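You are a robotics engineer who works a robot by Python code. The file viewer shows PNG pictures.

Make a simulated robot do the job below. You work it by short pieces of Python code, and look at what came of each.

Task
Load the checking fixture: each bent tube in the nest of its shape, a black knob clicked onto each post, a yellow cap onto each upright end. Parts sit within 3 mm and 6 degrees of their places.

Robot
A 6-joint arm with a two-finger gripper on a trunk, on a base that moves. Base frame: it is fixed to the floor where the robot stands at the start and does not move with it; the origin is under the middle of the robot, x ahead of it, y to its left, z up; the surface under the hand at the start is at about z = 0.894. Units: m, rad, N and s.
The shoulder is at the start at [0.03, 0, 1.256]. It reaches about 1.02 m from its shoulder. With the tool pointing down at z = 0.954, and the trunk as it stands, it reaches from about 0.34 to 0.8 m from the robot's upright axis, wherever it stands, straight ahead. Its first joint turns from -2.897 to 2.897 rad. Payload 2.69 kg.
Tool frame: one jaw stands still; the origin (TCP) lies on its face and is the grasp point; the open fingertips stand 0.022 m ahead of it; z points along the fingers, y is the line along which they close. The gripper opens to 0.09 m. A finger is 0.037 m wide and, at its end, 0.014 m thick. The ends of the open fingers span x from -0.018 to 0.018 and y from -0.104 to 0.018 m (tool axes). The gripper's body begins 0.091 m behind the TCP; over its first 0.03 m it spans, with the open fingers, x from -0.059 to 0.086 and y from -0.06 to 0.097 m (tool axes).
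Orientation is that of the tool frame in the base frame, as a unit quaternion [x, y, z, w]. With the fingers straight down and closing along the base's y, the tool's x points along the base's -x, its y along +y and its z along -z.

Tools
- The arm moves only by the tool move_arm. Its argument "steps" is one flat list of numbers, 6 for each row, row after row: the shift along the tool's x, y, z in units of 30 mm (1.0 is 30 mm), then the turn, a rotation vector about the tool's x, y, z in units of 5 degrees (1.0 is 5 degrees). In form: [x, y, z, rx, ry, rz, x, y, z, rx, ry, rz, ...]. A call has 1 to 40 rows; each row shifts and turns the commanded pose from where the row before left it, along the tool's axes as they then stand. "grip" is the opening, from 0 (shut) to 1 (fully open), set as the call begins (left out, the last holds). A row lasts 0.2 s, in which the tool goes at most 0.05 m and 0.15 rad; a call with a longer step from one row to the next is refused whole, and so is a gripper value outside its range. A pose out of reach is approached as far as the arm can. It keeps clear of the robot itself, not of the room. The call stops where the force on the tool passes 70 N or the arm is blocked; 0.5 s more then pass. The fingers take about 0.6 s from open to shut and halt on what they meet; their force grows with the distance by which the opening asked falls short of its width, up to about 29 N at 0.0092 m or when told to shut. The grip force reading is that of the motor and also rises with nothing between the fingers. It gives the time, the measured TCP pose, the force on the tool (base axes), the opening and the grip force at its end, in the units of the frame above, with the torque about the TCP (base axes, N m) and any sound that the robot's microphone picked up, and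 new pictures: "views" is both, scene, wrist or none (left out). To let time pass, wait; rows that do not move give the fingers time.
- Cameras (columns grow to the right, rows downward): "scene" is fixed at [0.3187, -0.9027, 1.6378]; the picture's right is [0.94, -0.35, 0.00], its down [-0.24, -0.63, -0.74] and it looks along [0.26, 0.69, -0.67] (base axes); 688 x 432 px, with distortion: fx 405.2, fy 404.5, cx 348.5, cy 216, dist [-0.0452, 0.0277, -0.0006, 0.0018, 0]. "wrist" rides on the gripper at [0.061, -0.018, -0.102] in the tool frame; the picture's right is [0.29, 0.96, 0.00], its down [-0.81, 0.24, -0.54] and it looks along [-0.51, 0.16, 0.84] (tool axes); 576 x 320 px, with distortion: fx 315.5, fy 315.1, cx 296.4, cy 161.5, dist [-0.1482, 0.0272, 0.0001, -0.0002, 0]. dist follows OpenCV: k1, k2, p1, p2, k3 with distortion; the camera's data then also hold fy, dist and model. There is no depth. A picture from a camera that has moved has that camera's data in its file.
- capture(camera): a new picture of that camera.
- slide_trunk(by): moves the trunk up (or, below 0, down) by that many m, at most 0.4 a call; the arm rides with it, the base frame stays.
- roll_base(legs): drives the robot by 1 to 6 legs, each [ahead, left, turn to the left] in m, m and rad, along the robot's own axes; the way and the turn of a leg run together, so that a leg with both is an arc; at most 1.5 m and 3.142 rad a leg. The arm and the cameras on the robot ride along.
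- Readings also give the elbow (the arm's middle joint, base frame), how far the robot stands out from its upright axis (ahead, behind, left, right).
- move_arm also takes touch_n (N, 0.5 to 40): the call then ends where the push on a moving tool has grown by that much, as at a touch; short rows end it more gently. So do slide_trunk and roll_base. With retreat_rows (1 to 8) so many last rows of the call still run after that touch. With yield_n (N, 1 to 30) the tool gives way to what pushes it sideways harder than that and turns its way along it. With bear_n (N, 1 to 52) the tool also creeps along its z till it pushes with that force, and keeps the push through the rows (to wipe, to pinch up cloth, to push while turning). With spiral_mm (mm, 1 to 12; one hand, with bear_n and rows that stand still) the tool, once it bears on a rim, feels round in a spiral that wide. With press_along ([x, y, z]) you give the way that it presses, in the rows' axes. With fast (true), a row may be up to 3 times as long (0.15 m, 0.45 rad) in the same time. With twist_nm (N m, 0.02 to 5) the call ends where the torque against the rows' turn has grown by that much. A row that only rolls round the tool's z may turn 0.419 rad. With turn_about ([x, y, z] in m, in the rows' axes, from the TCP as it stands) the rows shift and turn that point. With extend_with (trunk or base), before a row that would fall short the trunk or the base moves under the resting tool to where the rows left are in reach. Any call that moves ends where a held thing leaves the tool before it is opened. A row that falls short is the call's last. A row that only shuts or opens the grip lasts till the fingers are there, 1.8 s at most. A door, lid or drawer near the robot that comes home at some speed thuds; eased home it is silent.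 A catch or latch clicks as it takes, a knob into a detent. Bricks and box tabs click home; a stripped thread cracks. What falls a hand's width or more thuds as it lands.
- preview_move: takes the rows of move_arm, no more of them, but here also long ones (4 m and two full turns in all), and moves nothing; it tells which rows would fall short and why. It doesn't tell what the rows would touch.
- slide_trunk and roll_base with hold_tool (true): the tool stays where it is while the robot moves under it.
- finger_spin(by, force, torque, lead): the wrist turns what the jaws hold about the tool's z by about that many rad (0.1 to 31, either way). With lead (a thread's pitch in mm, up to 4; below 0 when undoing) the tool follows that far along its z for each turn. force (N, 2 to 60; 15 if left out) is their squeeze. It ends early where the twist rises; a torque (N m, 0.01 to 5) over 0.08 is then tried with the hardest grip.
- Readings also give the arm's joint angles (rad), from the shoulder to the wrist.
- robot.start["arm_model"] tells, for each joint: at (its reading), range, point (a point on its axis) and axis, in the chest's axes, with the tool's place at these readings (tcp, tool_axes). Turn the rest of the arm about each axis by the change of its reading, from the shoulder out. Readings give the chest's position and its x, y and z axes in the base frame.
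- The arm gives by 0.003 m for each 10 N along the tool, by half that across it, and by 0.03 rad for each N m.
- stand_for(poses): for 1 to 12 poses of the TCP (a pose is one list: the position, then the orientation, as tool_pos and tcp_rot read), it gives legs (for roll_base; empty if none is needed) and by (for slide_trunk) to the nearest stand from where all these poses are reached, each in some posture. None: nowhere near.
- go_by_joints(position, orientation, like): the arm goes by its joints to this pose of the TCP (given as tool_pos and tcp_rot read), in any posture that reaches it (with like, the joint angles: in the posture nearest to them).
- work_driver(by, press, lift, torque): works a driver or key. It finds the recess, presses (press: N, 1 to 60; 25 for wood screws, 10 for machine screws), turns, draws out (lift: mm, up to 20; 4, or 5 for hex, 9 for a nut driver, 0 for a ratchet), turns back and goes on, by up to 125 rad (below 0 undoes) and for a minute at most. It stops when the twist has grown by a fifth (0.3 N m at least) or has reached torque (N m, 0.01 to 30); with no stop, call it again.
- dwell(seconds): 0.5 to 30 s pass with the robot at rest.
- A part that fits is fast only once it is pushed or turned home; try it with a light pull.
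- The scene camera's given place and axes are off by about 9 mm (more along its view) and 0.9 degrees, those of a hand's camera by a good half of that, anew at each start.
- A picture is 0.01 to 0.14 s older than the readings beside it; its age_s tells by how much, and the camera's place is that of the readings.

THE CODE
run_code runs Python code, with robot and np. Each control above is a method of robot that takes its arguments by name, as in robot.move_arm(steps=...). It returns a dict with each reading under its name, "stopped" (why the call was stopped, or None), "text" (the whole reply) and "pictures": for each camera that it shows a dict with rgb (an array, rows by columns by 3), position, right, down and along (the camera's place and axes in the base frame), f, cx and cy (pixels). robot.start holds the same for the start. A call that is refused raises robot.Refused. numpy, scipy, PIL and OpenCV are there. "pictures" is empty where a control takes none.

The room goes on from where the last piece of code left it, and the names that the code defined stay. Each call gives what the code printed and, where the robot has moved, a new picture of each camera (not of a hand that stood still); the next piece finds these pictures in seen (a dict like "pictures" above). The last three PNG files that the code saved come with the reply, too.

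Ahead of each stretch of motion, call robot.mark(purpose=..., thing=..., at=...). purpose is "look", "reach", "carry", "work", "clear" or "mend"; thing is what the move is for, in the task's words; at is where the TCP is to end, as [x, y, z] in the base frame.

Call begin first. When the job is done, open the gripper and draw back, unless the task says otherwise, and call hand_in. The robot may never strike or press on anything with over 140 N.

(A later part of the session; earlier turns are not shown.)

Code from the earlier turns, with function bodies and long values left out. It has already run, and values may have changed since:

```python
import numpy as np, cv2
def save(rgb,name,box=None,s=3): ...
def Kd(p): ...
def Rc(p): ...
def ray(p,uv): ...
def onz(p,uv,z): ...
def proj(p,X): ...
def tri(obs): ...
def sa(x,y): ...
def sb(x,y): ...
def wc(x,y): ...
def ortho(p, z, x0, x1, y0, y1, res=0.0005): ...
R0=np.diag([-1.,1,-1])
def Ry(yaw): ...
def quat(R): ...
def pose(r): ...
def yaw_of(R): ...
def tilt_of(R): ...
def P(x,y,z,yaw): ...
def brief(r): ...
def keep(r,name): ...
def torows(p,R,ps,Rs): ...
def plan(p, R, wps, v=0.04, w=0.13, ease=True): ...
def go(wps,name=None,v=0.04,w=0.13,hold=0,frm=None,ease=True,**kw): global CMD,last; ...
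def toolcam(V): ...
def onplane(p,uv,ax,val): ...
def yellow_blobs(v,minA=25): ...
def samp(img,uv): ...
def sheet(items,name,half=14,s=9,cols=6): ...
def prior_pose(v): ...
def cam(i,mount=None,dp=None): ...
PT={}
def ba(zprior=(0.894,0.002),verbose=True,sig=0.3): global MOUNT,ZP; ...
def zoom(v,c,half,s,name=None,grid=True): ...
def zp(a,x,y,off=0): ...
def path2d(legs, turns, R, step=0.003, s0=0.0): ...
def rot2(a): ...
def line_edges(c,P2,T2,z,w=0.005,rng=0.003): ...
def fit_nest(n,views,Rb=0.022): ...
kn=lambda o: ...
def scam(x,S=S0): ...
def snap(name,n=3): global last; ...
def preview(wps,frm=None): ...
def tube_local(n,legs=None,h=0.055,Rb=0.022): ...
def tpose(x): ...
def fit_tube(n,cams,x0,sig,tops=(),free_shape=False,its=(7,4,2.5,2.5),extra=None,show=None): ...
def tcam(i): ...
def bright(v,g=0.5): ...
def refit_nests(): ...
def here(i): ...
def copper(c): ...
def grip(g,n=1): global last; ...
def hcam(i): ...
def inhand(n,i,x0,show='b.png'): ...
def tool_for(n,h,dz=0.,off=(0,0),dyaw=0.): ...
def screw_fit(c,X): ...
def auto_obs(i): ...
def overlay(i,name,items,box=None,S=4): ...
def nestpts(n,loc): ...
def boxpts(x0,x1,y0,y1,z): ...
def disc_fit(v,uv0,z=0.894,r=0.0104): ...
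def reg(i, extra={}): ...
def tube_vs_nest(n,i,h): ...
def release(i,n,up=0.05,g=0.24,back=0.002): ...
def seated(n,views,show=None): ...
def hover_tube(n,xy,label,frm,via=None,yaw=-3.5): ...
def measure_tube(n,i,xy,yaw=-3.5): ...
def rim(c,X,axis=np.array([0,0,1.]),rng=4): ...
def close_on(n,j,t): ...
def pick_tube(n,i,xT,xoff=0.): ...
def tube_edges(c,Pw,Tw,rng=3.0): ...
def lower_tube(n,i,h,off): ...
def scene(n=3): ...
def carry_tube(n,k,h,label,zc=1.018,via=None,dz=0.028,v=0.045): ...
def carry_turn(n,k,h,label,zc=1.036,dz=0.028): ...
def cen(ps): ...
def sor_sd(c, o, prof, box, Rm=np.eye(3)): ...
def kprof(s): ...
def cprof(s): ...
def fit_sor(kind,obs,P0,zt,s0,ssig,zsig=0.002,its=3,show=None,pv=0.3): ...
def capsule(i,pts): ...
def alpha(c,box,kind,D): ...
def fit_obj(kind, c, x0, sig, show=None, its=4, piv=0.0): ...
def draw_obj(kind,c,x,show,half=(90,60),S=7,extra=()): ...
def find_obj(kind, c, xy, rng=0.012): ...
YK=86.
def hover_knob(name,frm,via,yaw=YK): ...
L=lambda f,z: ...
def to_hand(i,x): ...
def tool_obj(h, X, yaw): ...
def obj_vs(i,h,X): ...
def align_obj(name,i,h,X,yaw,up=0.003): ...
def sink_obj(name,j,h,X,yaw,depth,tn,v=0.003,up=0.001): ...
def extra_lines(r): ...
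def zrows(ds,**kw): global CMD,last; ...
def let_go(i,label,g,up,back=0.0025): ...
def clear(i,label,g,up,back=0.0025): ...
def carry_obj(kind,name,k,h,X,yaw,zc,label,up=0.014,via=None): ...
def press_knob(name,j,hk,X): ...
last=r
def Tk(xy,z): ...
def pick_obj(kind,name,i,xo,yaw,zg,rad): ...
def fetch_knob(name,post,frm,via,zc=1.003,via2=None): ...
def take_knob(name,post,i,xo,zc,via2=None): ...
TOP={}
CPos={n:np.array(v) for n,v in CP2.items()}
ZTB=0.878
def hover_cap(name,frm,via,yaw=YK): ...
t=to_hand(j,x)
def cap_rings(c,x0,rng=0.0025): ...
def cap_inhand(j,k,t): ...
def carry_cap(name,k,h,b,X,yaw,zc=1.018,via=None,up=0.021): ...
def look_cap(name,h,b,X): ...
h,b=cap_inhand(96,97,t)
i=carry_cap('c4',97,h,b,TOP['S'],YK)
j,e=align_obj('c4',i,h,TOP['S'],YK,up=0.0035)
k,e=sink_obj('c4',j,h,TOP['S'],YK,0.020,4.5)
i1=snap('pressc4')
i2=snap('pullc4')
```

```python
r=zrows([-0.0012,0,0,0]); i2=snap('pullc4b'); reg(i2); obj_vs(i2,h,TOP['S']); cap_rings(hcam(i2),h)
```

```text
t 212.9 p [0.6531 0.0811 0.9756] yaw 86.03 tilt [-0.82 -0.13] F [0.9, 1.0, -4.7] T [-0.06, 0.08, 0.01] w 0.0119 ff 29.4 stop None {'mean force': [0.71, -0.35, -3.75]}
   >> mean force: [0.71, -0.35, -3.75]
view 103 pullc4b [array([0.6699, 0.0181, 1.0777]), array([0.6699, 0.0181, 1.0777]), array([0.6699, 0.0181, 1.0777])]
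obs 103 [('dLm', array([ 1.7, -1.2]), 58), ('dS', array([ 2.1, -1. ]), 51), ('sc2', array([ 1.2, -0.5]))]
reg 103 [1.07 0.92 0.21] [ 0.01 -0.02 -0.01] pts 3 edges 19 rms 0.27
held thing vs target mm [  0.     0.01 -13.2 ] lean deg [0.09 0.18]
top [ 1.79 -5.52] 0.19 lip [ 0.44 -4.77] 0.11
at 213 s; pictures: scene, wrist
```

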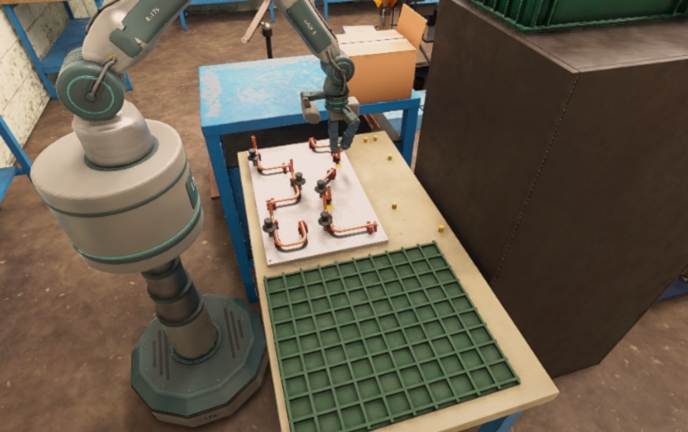

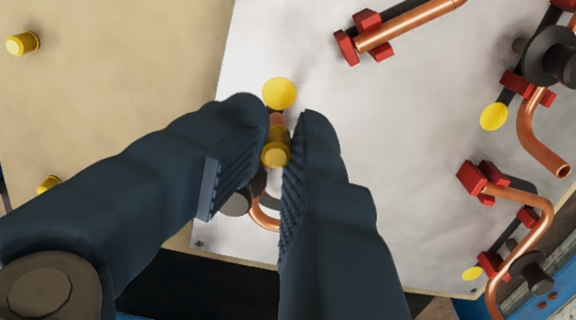

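```python
r=zrows([0.002,0.001]); i2=snap('setc4'); reg(i2); obj_vs(i2,h,TOP['S'])
frm=clear(i2,'yellow cap',0.29,0.032,back=0.002); i=snap('offc4'); reg(i)
X=TOP['S']-[0,0,0.0146]; cap_rings(cam(i),X); print(X); draw_obj('c',cam(i),np.r_[X,0,0],'c.png',half=(60,48),S=10)
i,sc,xo=hover_cap('c2',here(i),[(np.array([0.77,0.16,0.995]),Ry(YK))])
```

```text
t 214.2 p [0.6541 0.0797 0.9743] yaw 86.11 tilt [-0.81  0.03] F [-0.6, 0.4, 3.1] T [0.03, 0.04, 0.0] w 0.0119 ff 28.9 stop None {}
view 104 setc4 [array([0.6706, 0.0178, 1.0761]), array([0.6706, 0.0178, 1.0761]), array([0.6706, 0.0178, 1.0761])]
obs 104 [('dLm', array([ 1. , -1.7]), 59), ('dS', array([ 1.1, -1.5]), 50), ('sc1', array([ 0.8, -0.6])), ('sc2', array([ 0.7, -0.7]))]
reg 104 [0.5  1.06 0.25] [-0.    0.02 -0.02] pts 4 edges 18 rms 0.39
held thing vs target mm [  0.34  -0.49 -14.53] lean deg [0.04 0.04]
t 215.2 p [0.6546 0.0795 0.9719] yaw 86.03 tilt [-0.81  0.03] F [0.0, -0.7, 0.7] T [0.03, 0.04, 0.0] w 0.0267 ff 0.1 stop None {'mean force': [-0.16, 0.5, 1.71]}
t 216.1 p [0.6531 0.0814 1.0041] yaw 86.11 tilt [-0.81  0.03] F [0.7, 0.6, 0.8] T [0.03, -0.03, 0.01] w 0.0267 ff 0.0 stop None {}
   err mm [-0.   0.5 -3.6] deg [0.02 0.07 0.08] rows 3
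view 105 offc4 [array([0.6693, 0.0187, 1.1071]), array([0.6693, 0.0187, 1.1071]), array([0.6693, 0.0187, 1.1071])]
obs 105 [('dLm', array([-0.4, -0.7]), 55), ('dS', array([-0.5, -0.2]), 58), ('sc1', array([-0.5, -0. ])), ('sc2', array([-0.1, -0.1]))]
reg 105 [-0.38  0.2   0.01] [-0.03  0.02 -0.03] pts 4 edges 21 rms 0.27
top [661.82  84.03] 0.11 lip [662.92  83.03] 0.05
[0.6601 0.0824 0.9498]
t 218.8 p [0.8224 0.1957 0.9363] yaw 86.11 tilt [-0.01 -0.32] F [-0.3, -0.8, 0.5] T [0.0, -0.03, 0.02] w 0.0267 ff 0.0 stop None {}
   err mm [-1.3 -0.8  2.1] deg [-0.32  0.01  0.11] rows 8
view 106 hovc2 [array([0.8372, 0.1334, 1.0383]), array([0.8372, 0.1334, 1.0383]), array([0.8372, 0.1334, 1.0383])]
found [0.8369 0.2007 0.8773] score 0.94
c fit [0.8365 0.201  0.8782] [-0.01 -0.  ] sd [0.07 0.24 0.48 0.1  0.1 ] npx 522 rms 0.11
at 219 s; pictures: scene, wrist, c.png, a.png
```

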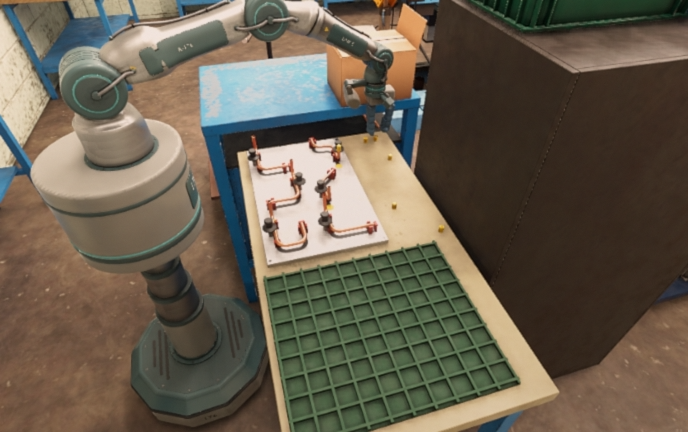

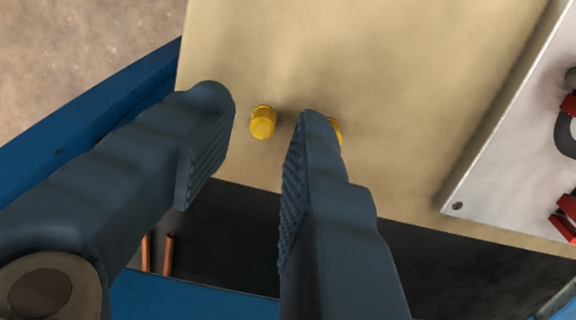

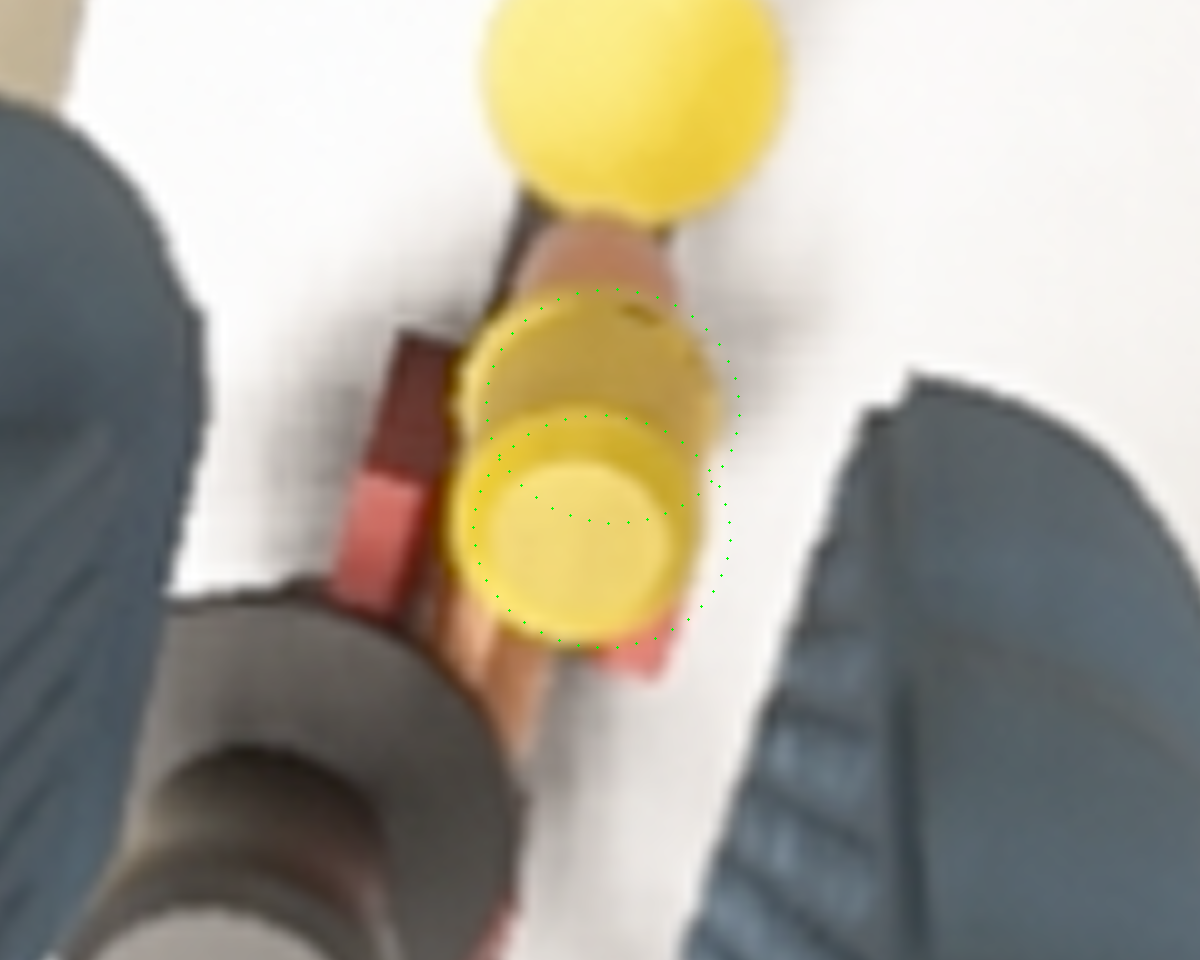

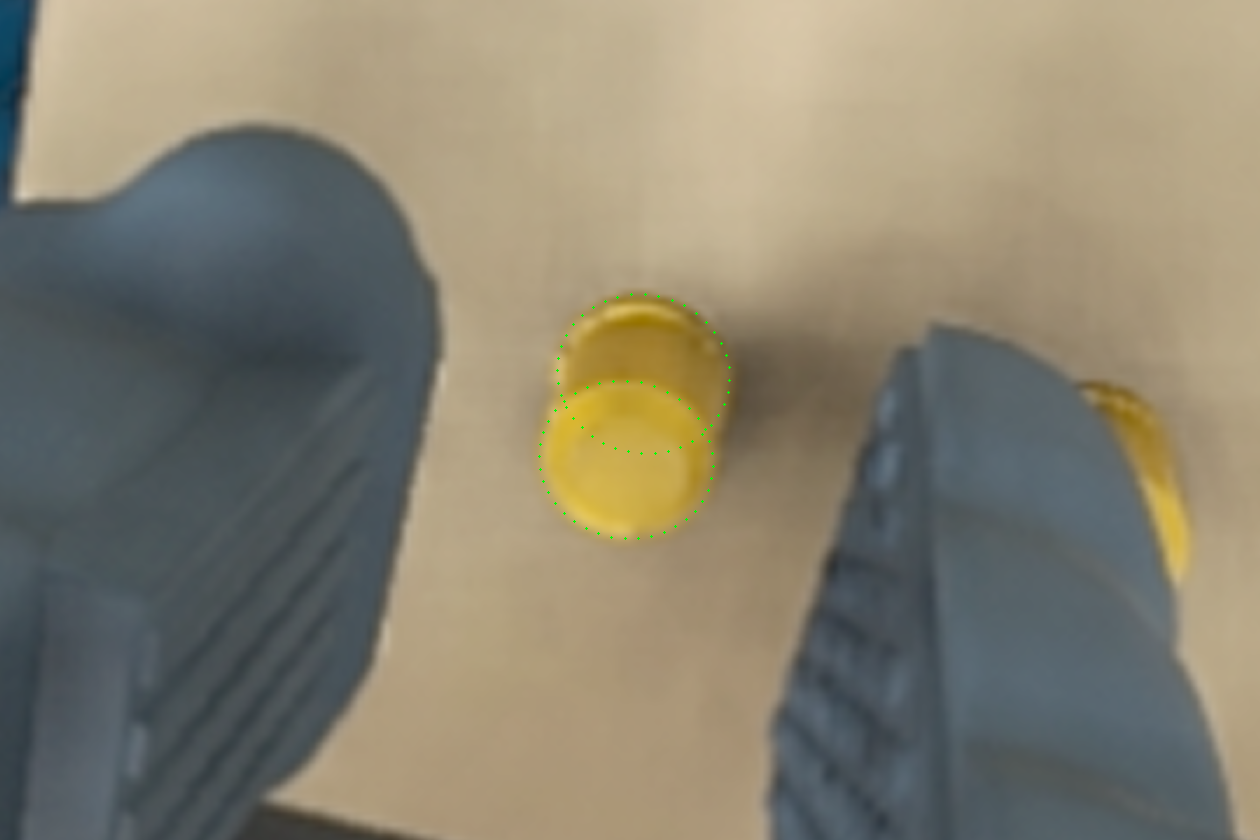

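```python
def pick_cap(name,i,xo,yaw=YK):
    R=Ry(yaw); g=np.r_[xo[:2],xo[2]+0.0245]+R[:,1]*0.0077
    go([(g+R[:,1]*0.002+[0,0,0.013],R),(g+R[:,1]*0.001+[0,0,0.005],R),(g,R)],frm=here(i),v=0.005,hold=1,touch_n=3); j=snap('at'+name); reg(j)
    x=fit_obj('c',cam(j),np.r_[xo[:2],ZTB,0,0],[.003,.003,.0005,.1,.1],show='a.png'); t=to_hand(j,x); print('in hand frame',t)
    assert abs(t[0])<0.005 and -0.012<t[1]<-0.006 and -0.0275<t[2]<-0.023
    p,R=here(j); d=min(0,t[1]+0.0072); dz=min(0,t[2]+0.0247); dz=dz if dz<-0.0007 else 0
    if d<-0.0008 or dz: go([(p+R[:,1]*d+[0,0,dz],R)],frm=(p,R),hold=4,grip=0.0)
    else: grip(0.0)
    k=snap('gr'+name); assert 0.0108<last['grip_width']<0.013
    tp=fit_obj('c',hcam(j),np.r_[t[:3],0,0],[.003,.003,.0002,.1,.1]); a=cap_rings(hcam(j),tp); z=tp[2]-dz; b=cap_rings(hcam(k),np.r_[tp[0],-0.0056,z])
    dt,dl=b[0]-a[0],b[1]-a[1]; ax=(dt-dl)/0.0163
    h=np.r_[tp[:2]+dl-ax*0.0019,z,np.degrees([-ax[1],ax[0]])]; print('cap in hand',h); draw_obj('c',hcam(k),h,'c.png',half=(60,40),S=11); return k,h,b
k,h,b=pick_cap('c2',i,xo)
```

```text
t 220.8 p [0.83   0.2033 0.9019] yaw 86.11 tilt [0.01 0.16] F [-0.1, -0.7, 0.1] T [-0.01, 0.02, -0.01] w 0.0267 ff 0.0 stop None {}
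   err mm [ 1.1  1.7 -0.8] deg [ 0.16 -0.01  0.11] rows 9
view 107 atc2 [array([0.8444, 0.1401, 1.0058]), array([0.8444, 0.1401, 1.0058]), array([0.8444, 0.1401, 1.0058])]
obs 107 [('sc1', array([1.3, 0.6]))]
reg 107 [ 0.49  0.09 -0.48] [-0.   -0.02 -0.01] pts 1 edges 0 rms 0.07
c fit [0.8371 0.201  0.878 ] [-0. -0.] sd [0.09 0.27 0.47 0.1  0.1 ] npx 307 rms 0.12
in hand frame [-0.0015 -0.0065 -0.0241  0.0458  0.1781]
t 221.6 p [0.8293 0.2025 0.9017] yaw 86.11 tilt [-0.08  0.08] F [-0.1, 0.6, 0.6] T [0.02, 0.02, 0.02] w 0.0117 ff 28.9 stop None {'mean force': [0.01, -0.14, 0.62]}
view 108 grc2 [array([0.844 , 0.1401, 1.0057]), array([0.844 , 0.1401, 1.0057]), array([0.844 , 0.1401, 1.0057])]
c fit [-0.0015 -0.0066 -0.0241] [-0.  0.] sd [0.14 0.09 0.2  0.1  0.1 ] npx 306 rms 0.12
top [-1.2  -6.45] 0.19 lip [-1.3 -6.7] 0.16
top [-0.25 -5.75] 0.20 lip [-0.65 -5.15] 0.17
cap in hand [-0.0009 -0.0049 -0.0241  2.9878  1.0545]
at 222 s; pictures: scene, wrist, a.png, c.png
```

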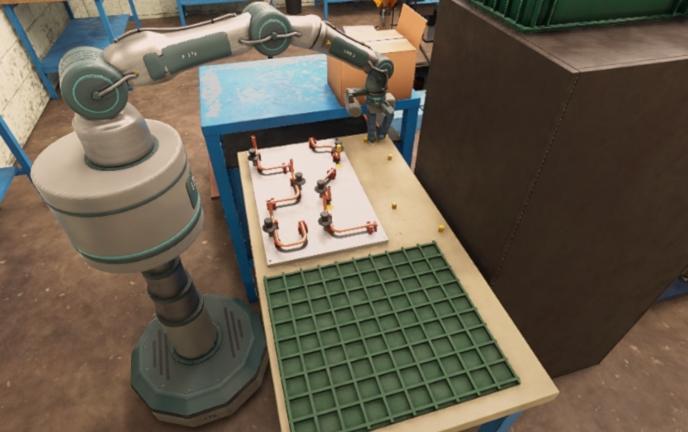

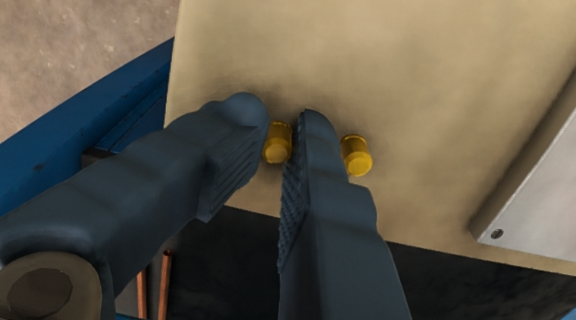

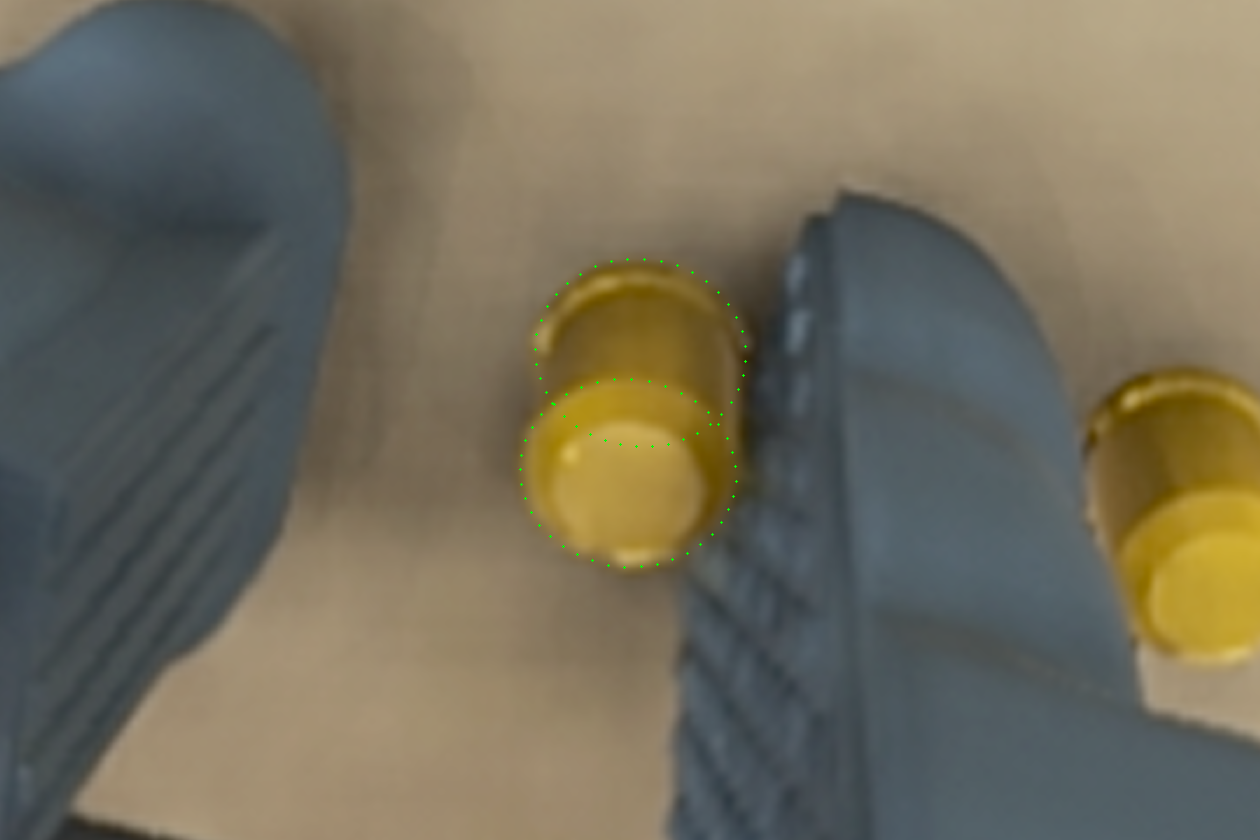

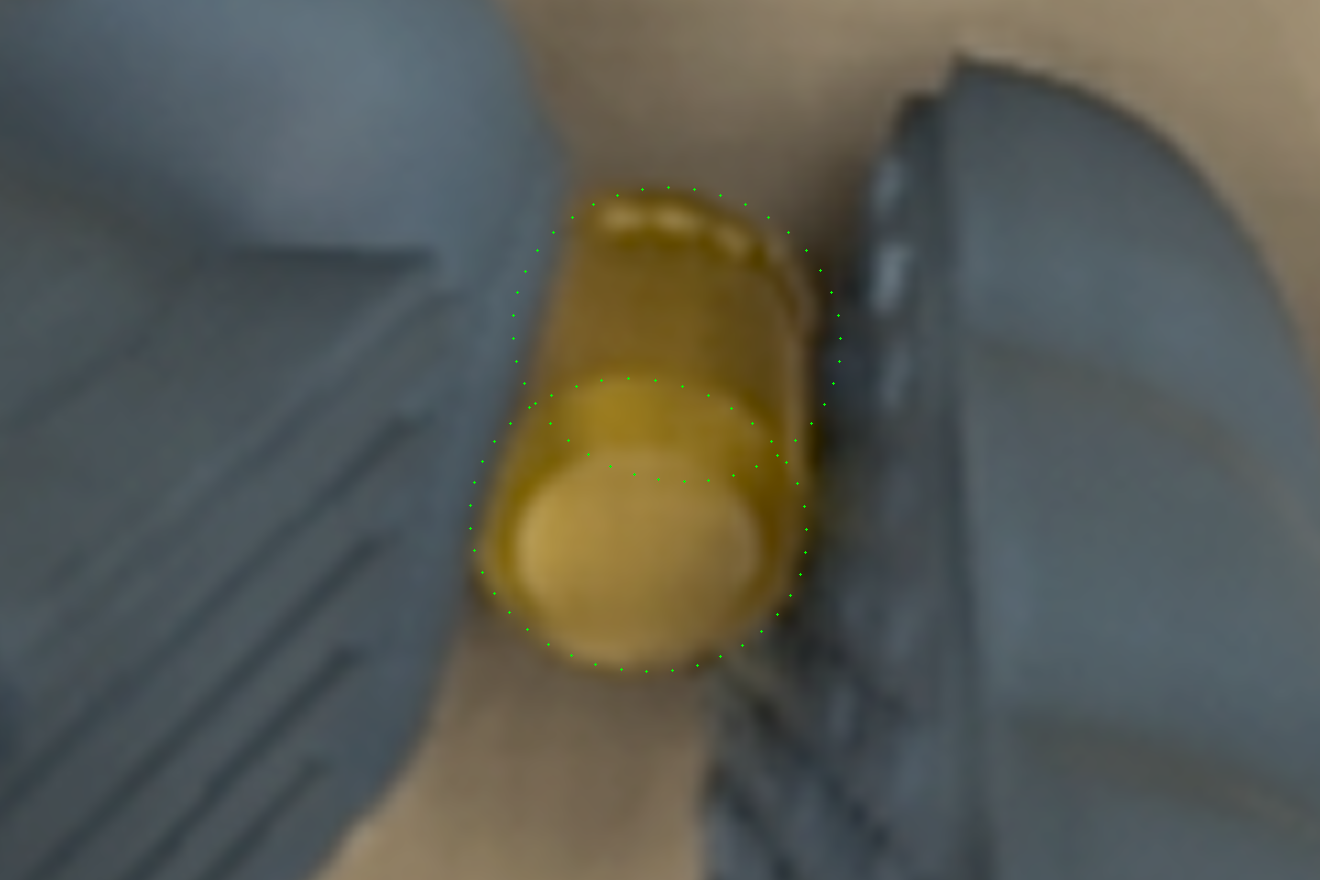

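```python
def tame(h,b): return np.array([h[0],np.clip(0.5*(h[1]+b[0][1]),-0.0058,-0.0053),h[2],np.clip(h[3]*0.25,-1,1),np.clip(h[4]*0.5,-2,2)])
h=tame(h,b); print(h)
c1=fit_obj('c',cam(107),np.r_[find_obj('c',cam(107),(0.80,0.2))[1][:2],ZTB,0,0],[.003,.003,.0005,.1,.1]); CPos['c1']=c1[:2]
i=carry_cap('c2',k,h,b,TOP['Ls'],YK)
```

```text
[-0.0009 -0.0053 -0.0241  0.747   0.5273]
found [0.799  0.201  0.8773] score 0.91
c fit [0.7994 0.2005 0.8775] [ 0.02 -0.  ] sd [0.28 0.34 0.63 0.1  0.1 ] npx 487 rms 0.13
t 224.6 p [0.4255 0.2261 1.0098] yaw 86.11 tilt [0.59 0.55] F [1.0, -0.6, 0.3] T [-0.02, -0.01, -0.01] w 0.0117 ff 28.5 stop None {}
   err mm [1.  1.8 0.6] deg [0.07 0.2  0.11] rows 14
view 109 ovc2 [array([0.4395, 0.1631, 1.1122]), array([0.4395, 0.1631, 1.1122]), array([0.4395, 0.1631, 1.1122])]
obs 109 [('dLs', array([-1.7, -0.2]), 28)]
reg 109 [-1.1  -0.11 -0.02] [-0.01  0.02 -0.  ] pts 1 edges 0 rms 0.19
top [-0.29 -5.88] 0.22 lip [-2.29 -6.03] 0.22
slip mm [-0.03 -0.13] [-1.63 -0.88]
held thing vs target mm [ 0.35  1.65 21.67] lean deg [ 0.18 -0.04]
at 225 s; pictures: scene, wrist, b.png
```

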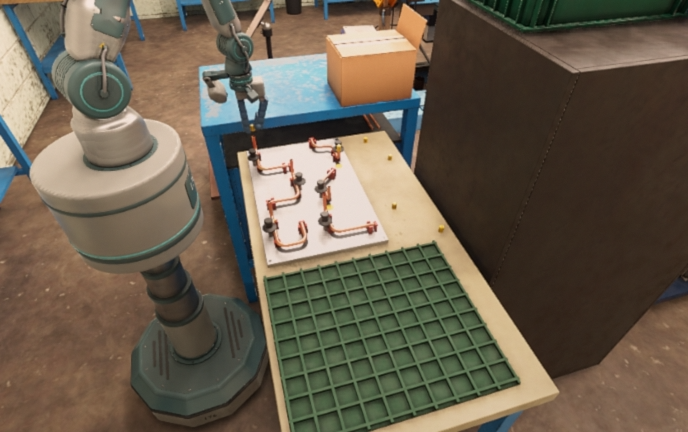

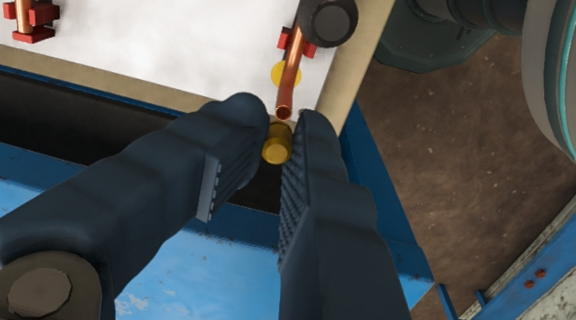

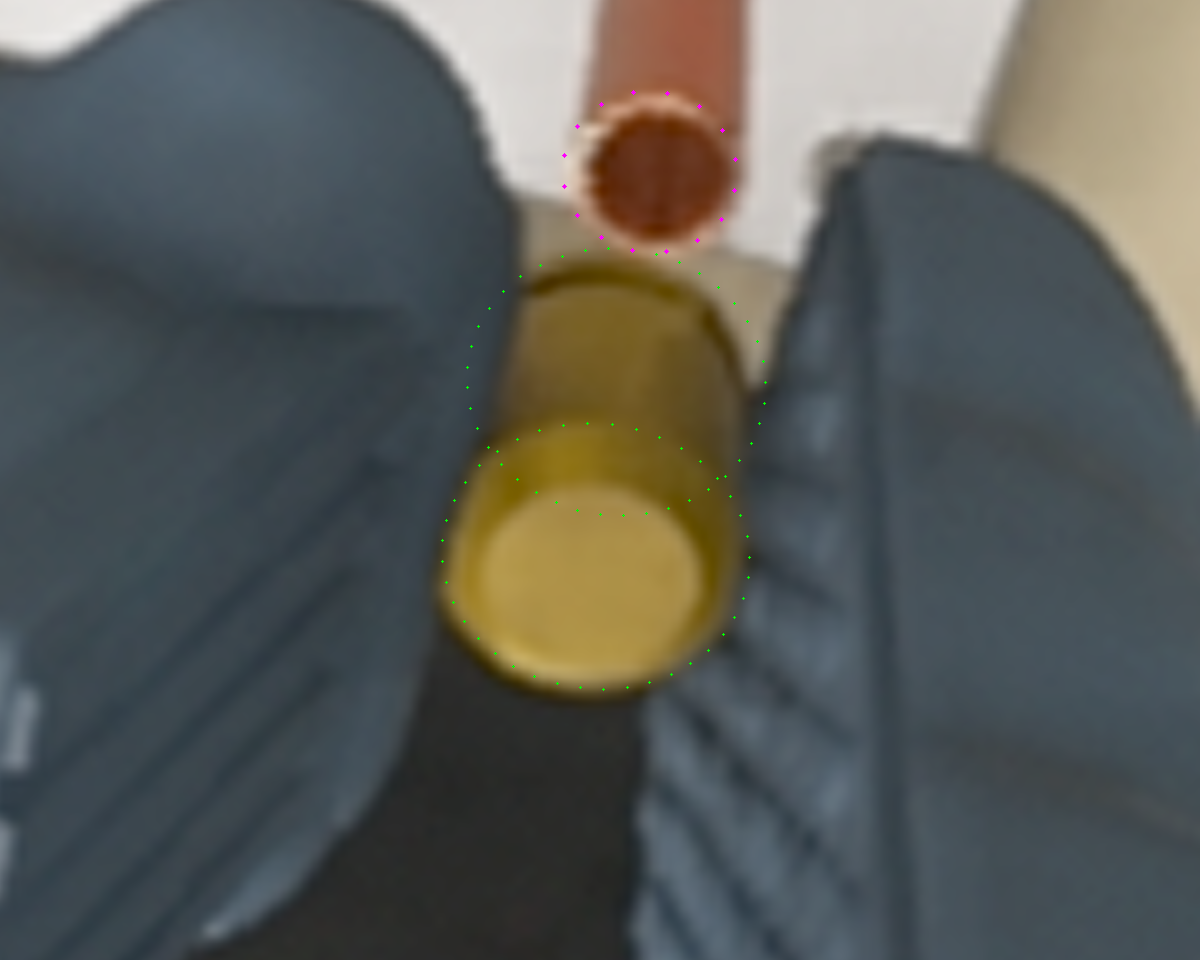

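```python
for n in TOP: PT['e'+n]=TOP[n]
def reg_rim(i,n):
    uv,sc=rim(cam(i),TOP[n],rng=3); print('rim off px',(uv-proj(cam(i),TOP[n])).round(2),'%.2f'%sc)
    if sc>0.3: reg(i,{'e'+n:uv})
def press_cap(name,n,i,h,yaw=YK):
    X=TOP[n]; reg_rim(i,n); obj_vs(i,h,X)
    j,e=align_obj(name,i,h,X,yaw,up=0.004)
    robot.mark(purpose='work',thing='yellow cap',at=list(tool_obj(h,X-[0,0,.0146],yaw)[0]))
    k,e=sink_obj(name,j,h,X,yaw,0.020,5); snapd='heard' in last; cap_rings(hcam(k),h); draw_obj('c',hcam(k),h,'a.png',half=(60,48),S=10)
    if not(snapd and e[2]<-0.0132): return k,False
    tot=0.0025+max(0,last['contact_force'][2])*0.0003
    r=zrows([-tot/2,-tot/2,0,0,0]); i2=snap('pull'+name); reg(i2); e2=obj_vs(i2,h,X)
    return i2,(r['mean force'][2]<-1.5 and e2[2]-e[2]<0.0022)
h[1]=-0.0056; h[3]=0.4
i2,ok=press_cap('c2','Ls',i,h); print(ok)
```

```text
rim off px [1.25 0.4 ] 0.85
obs 109 [('dLs', array([-0.1,  0. ]), 28)]
reg 109 [-0.47 -0.11 -0.12] [0.01 0.06 0.  ] pts 2 edges 0 rms 1.57
held thing vs target mm [ 1.24  1.64 21.57] lean deg [-0.13 -0.03]
t 225.7 p [0.4238 0.2228 0.992 ] yaw 86.11 tilt [0.59 0.55] F [-0.1, 0.6, -0.1] T [-0.02, -0.02, 0.03] w 0.0117 ff 29.3 stop None {}
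   err mm [-0.5 -1.5 -0.2] deg [ 0.05 -0.15  0.11] rows 5
view 110 nearc2 [array([0.4366, 0.1606, 1.0942]), array([0.4366, 0.1606, 1.0942]), array([0.4366, 0.1606, 1.0942])]
obs 110 [('dLs', array([-0.6, -1.4]), 28)]
reg 110 [-0.52  0.66  0.5 ] [ 0.01 -0.    0.  ] pts 1 edges 6 rms 0.20
held thing vs target mm [-1.21 -0.51  4.29] lean deg [-0.13 -0.02]
t 228.1 p [0.4236 0.2246 0.9749] yaw 85.70 tilt [0.34 0.47] F [-2.3, 2.0, 2.1] T [0.03, 0.08, 0.04] w 0.0117 ff 28.3 stop stopped in row 9: the force on the tool changed by as much as was asked; the commanded pose now lies on the row's line, as far along as the tool got {'heard': 'snap'}
   err mm [-0.7  0.3  6.7] deg [-0.02  0.1  -0.3 ] rows 10
   >> heard: snap
view 111 onc2 [array([0.4384, 0.1608, 1.0765]), array([0.4384, 0.1608, 1.0765]), array([0.4384, 0.1608, 1.0765])]
obs 111 [('dLs', array([ 0.3, -1.1]), 38)]
reg 111 [0.06 0.63 0.14] [ 0.01 -0.    0.  ] pts 1 edges 0 rms 0.17
held thing vs target mm [  0.22   0.41 -13.49] lean deg [0.03 0.02]
top [-0.34 -5.9 ] 0.24 lip [-1.74 -5.45] 0.16
t 229.2 p [0.4234 0.2246 0.9755] yaw 85.54 tilt [0.26 0.56] F [-3.1, -1.1, -5.1] T [0.06, 0.13, -0.03] w 0.0117 ff 28.6 stop None {'mean force': [-2.03, -0.2, -3.3]}
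   >> mean force: [-2.03, -0.2, -3.3]
view 112 pullc2 [array([0.4377, 0.1608, 1.0779]), array([0.4377, 0.1608, 1.0779]), array([0.4377, 0.1608, 1.0779])]
obs 112 [('dLs', array([ 1.3, -0.6]), 36)]
reg 112 [0.68 0.47 0.11] [ 0.01 -0.01  0.  ] pts 1 edges 0 rms 0.24
held thing vs target mm [  0.32   0.36 -12.47] lean deg [ 0.14 -0.06]
True
at 229 s; pictures: scene, wrist, a.png
```

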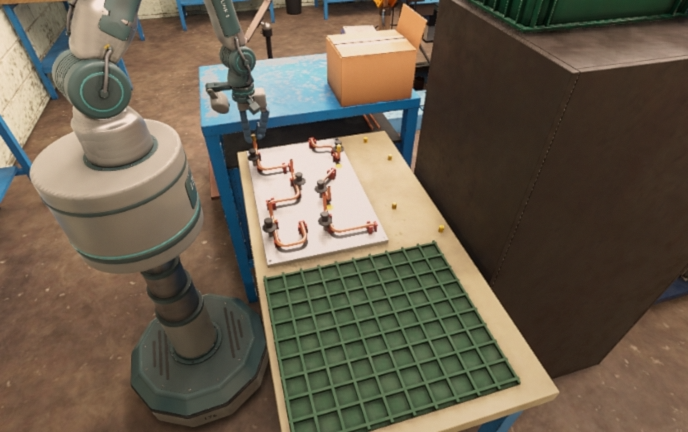

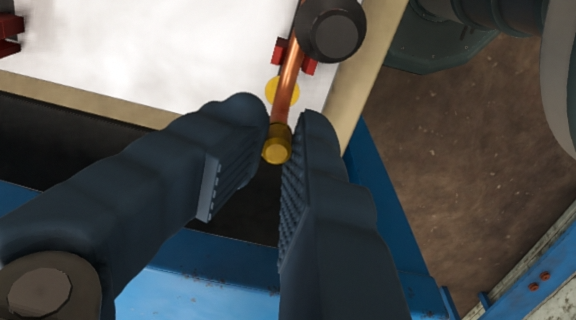

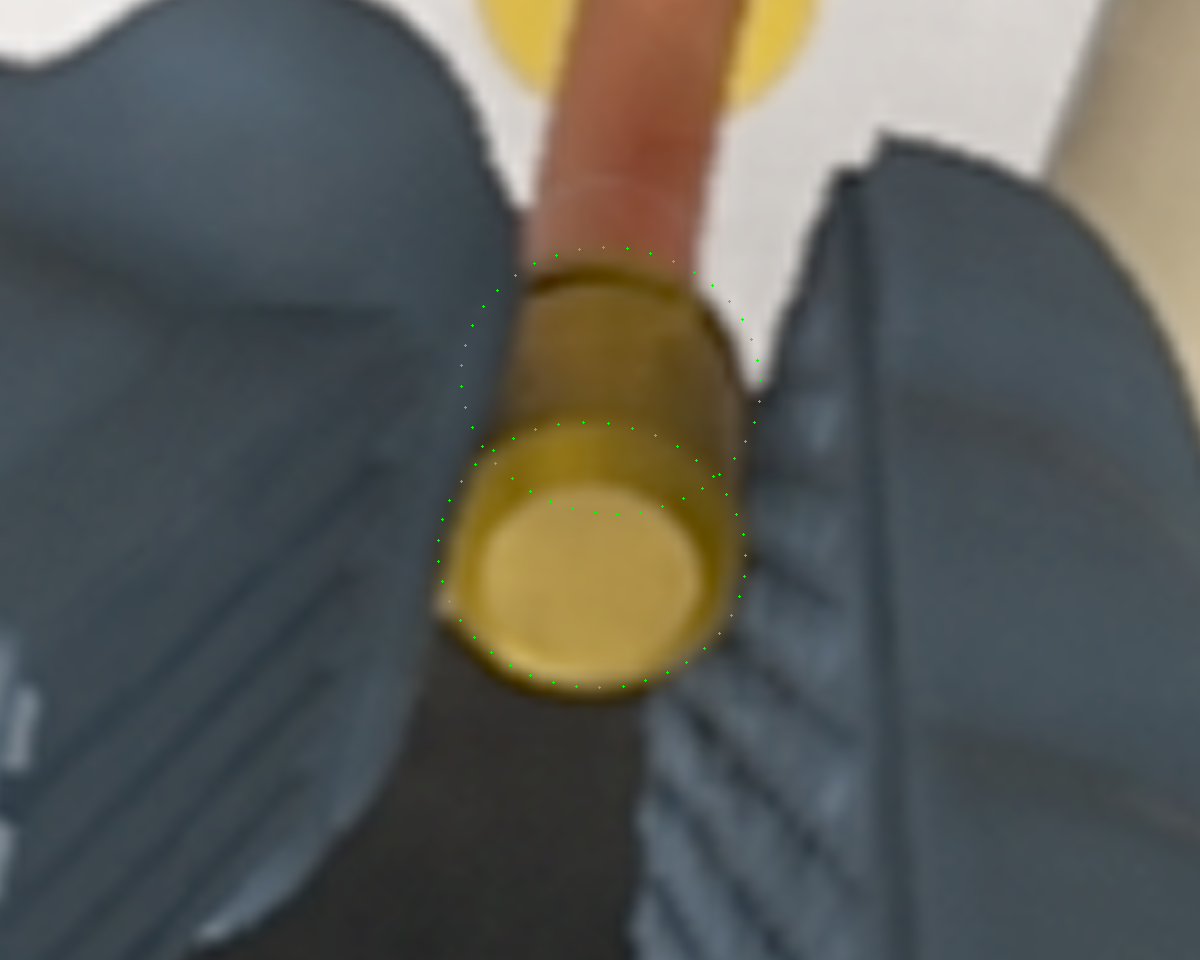

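```python
def finish_cap(name,n,h):
    r=zrows([0.002,0.0012]); i2=snap('set'+name); reg(i2); obj_vs(i2,h,TOP[n])
    p,R=here(i2); robot.mark(purpose='clear',thing='yellow cap',at=list(p+[0,0,0.035])); grip(0.29); p=p-[0,0,0.001]
    go([(p+R[:,1]*0.002+[0,0,0.004],R),(p+R[:,1]*0.002+[0,0,0.035],R)],frm=(p,R),v=0.02); i=snap('off'+name); reg(i)
    X=TOP[n]-[0,0,0.0143]; cap_rings(cam(i),X); print(X); return i
i=finish_cap('c2','Ls',h)
i,sc,xo=hover_cap('c1',here(i),[(np.array([0.725,0.204,0.99]),Ry(YK))]); assert sc>0.6
k,h,b=pick_cap('c1',i,xo); h=tame(h,b); print(h)
i=carry_cap('c1',k,h,b,TOP['Lm'],YK)
```

```text
t 229.8 p [0.4244 0.2246 0.9759] yaw 85.63 tilt [0.26 0.56] F [-2.2, 2.1, 1.4] T [0.01, 0.17, -0.02] w 0.0117 ff 28.9 stop None {}
view 113 setc2 [array([0.4377, 0.1629, 1.0775]), array([0.4377, 0.1629, 1.0775]), array([0.4377, 0.1629, 1.0775])]
obs 113 [('dLs', array([0.7, 0.7]), 36)]
reg 113 [ 0.45 -0.28 -0.1 ] [-0.01 -0.01 -0.  ] pts 1 edges 0 rms 0.01
held thing vs target mm [  0.57   0.58 -12.72] lean deg [0.11 0.02]
t 230.6 p [0.4246 0.2241 0.9754] yaw 85.63 tilt [0.18 0.48] F [-1.9, 1.0, 0.8] T [0.03, 0.09, -0.02] w 0.0254 ff 0.1 stop None {'mean force': [-2.37, 1.44, 1.59]}
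t 231.7 p [0.4225 0.2246 1.0096] yaw 85.63 tilt [0.26 0.4 ] F [0.3, 0.0, 0.6] T [0.0, 0.02, 0.03] w 0.0254 ff 0.1 stop None {}
   err mm [-0.5 -0.5  0.1] deg [-0.08  0.07  0.05] rows 3
view 114 offc2 [array([0.4353, 0.1613, 1.1119]), array([0.4353, 0.1613, 1.1119]), array([0.4353, 0.1613, 1.1119])]
obs 114 [('dLs', array([0.7, 0.1]), 42)]
reg 114 [ 0.45  0.07 -0.17] [ 0. -0. -0.] pts 1 edges 4 rms 0.20
top [429.99 225.63] 0.11 lip [429.44 224.43] 0.07
[0.43   0.2232 0.9498]
t 234.3 p [0.788  0.2011 0.9346] yaw 86.11 tilt [ 0.32 -0.01] F [-0.1, -0.8, -0.1] T [0.01, -0.01, 0.0] w 0.0254 ff 0.0 stop None {}
   err mm [-0.2 -0.2  0.4] deg [-0.01 -0.32  0.11] rows 11
view 115 hovc1 [array([0.803 , 0.1402, 1.0385]), array([0.803 , 0.1402, 1.0385]), array([0.803 , 0.1402, 1.0385])]
found [0.7994 0.2005 0.8773] score 0.97
c fit [0.7996 0.2    0.8781] [-0.01 -0.01] sd [0.07 0.21 0.46 0.1  0.1 ] npx 538 rms 0.10
t 236.3 p [0.7917 0.2027 0.9021] yaw 86.11 tilt [-0.32  0.17] F [-0.8, -0.7, -0.5] T [-0.01, 0.0, 0.01] w 0.0254 ff 0.1 stop None {}
   err mm [-0.2  2.2 -0.5] deg [0.17 0.32 0.11] rows 9
view 116 atc1 [array([0.807 , 0.14  , 1.0056]), array([0.807 , 0.14  , 1.0056]), array([0.807 , 0.14  , 1.0056])]
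obs 116 [('sc1', array([0.3, 2.6]))]
reg 116 [ 0.14 -0.73 -1.08] [-0.01 -0.02  0.01] pts 1 edges 0 rms 0.16
c fit [0.7989 0.2005 0.8781] [-0. -0.] sd [0.09 0.27 0.46 0.1  0.1 ] npx 357 rms 0.12
in hand frame [-0.0009 -0.007  -0.0235 -0.2777  0.2   ]
t 237.1 p [0.7917 0.2028 0.9019] yaw 86.19 tilt [-0.48  0.18] F [0.5, 0.2, 1.7] T [0.0, -0.03, 0.0] w 0.0119 ff 28.7 stop None {'mean force': [0.05, 0.29, 0.2]}
view 117 grc1 [array([0.8071, 0.1401, 1.0054]), array([0.8071, 0.1401, 1.0054]), array([0.8071, 0.1401, 1.0054])]
c fit [-0.0009 -0.007  -0.0234] [-0.  0.] sd [0.13 0.09 0.2  0.1  0.1 ] npx 354 rms 0.12
top [-0.18 -6.84] 0.18 lip [-0.73 -7.39] 0.16
top [-0.28 -5.85] 0.21 lip [-0.58 -5.7 ] 0.13
cap in hand [-0.0007 -0.0052 -0.0234  2.4606 -0.8788]
[-0.0007 -0.0055 -0.0234  0.6151 -0.4394]
t 240.4 p [0.5036 0.0637 1.0084] yaw 86.35 tilt [ 0.79 -0.67] F [0.5, -0.4, -1.1] T [-0.03, 0.01, 0.03] w 0.0119 ff 28.9 stop None {}
   err mm [ 0.1  0.2 -0.4] deg [-0.2  -0.2   0.35] rows 12
view 118 ovc1 [array([0.5163, 0.0028, 1.1103]), array([0.5163, 0.0028, 1.1103]), array([0.5163, 0.0028, 1.1103])]
obs 118 [('dLm', array([ 0.5, -0.4]), 39), ('dS', array([1. , 0.1]), 59)]
reg 118 [0.3  0.05 0.53] [ 0.   -0.02 -0.05] pts 2 edges 7 rms 0.33
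top [-0.5  -5.73] 0.22 lip [-1.6  -6.58] 0.15
slip mm [-0.22  0.12] [-1.02 -0.88]
held thing vs target mm [ 0.4   0.21 20.31] lean deg [-0.26  0.11]
at 240 s; pictures: scene, wrist, a.png, c.png, b.png
```

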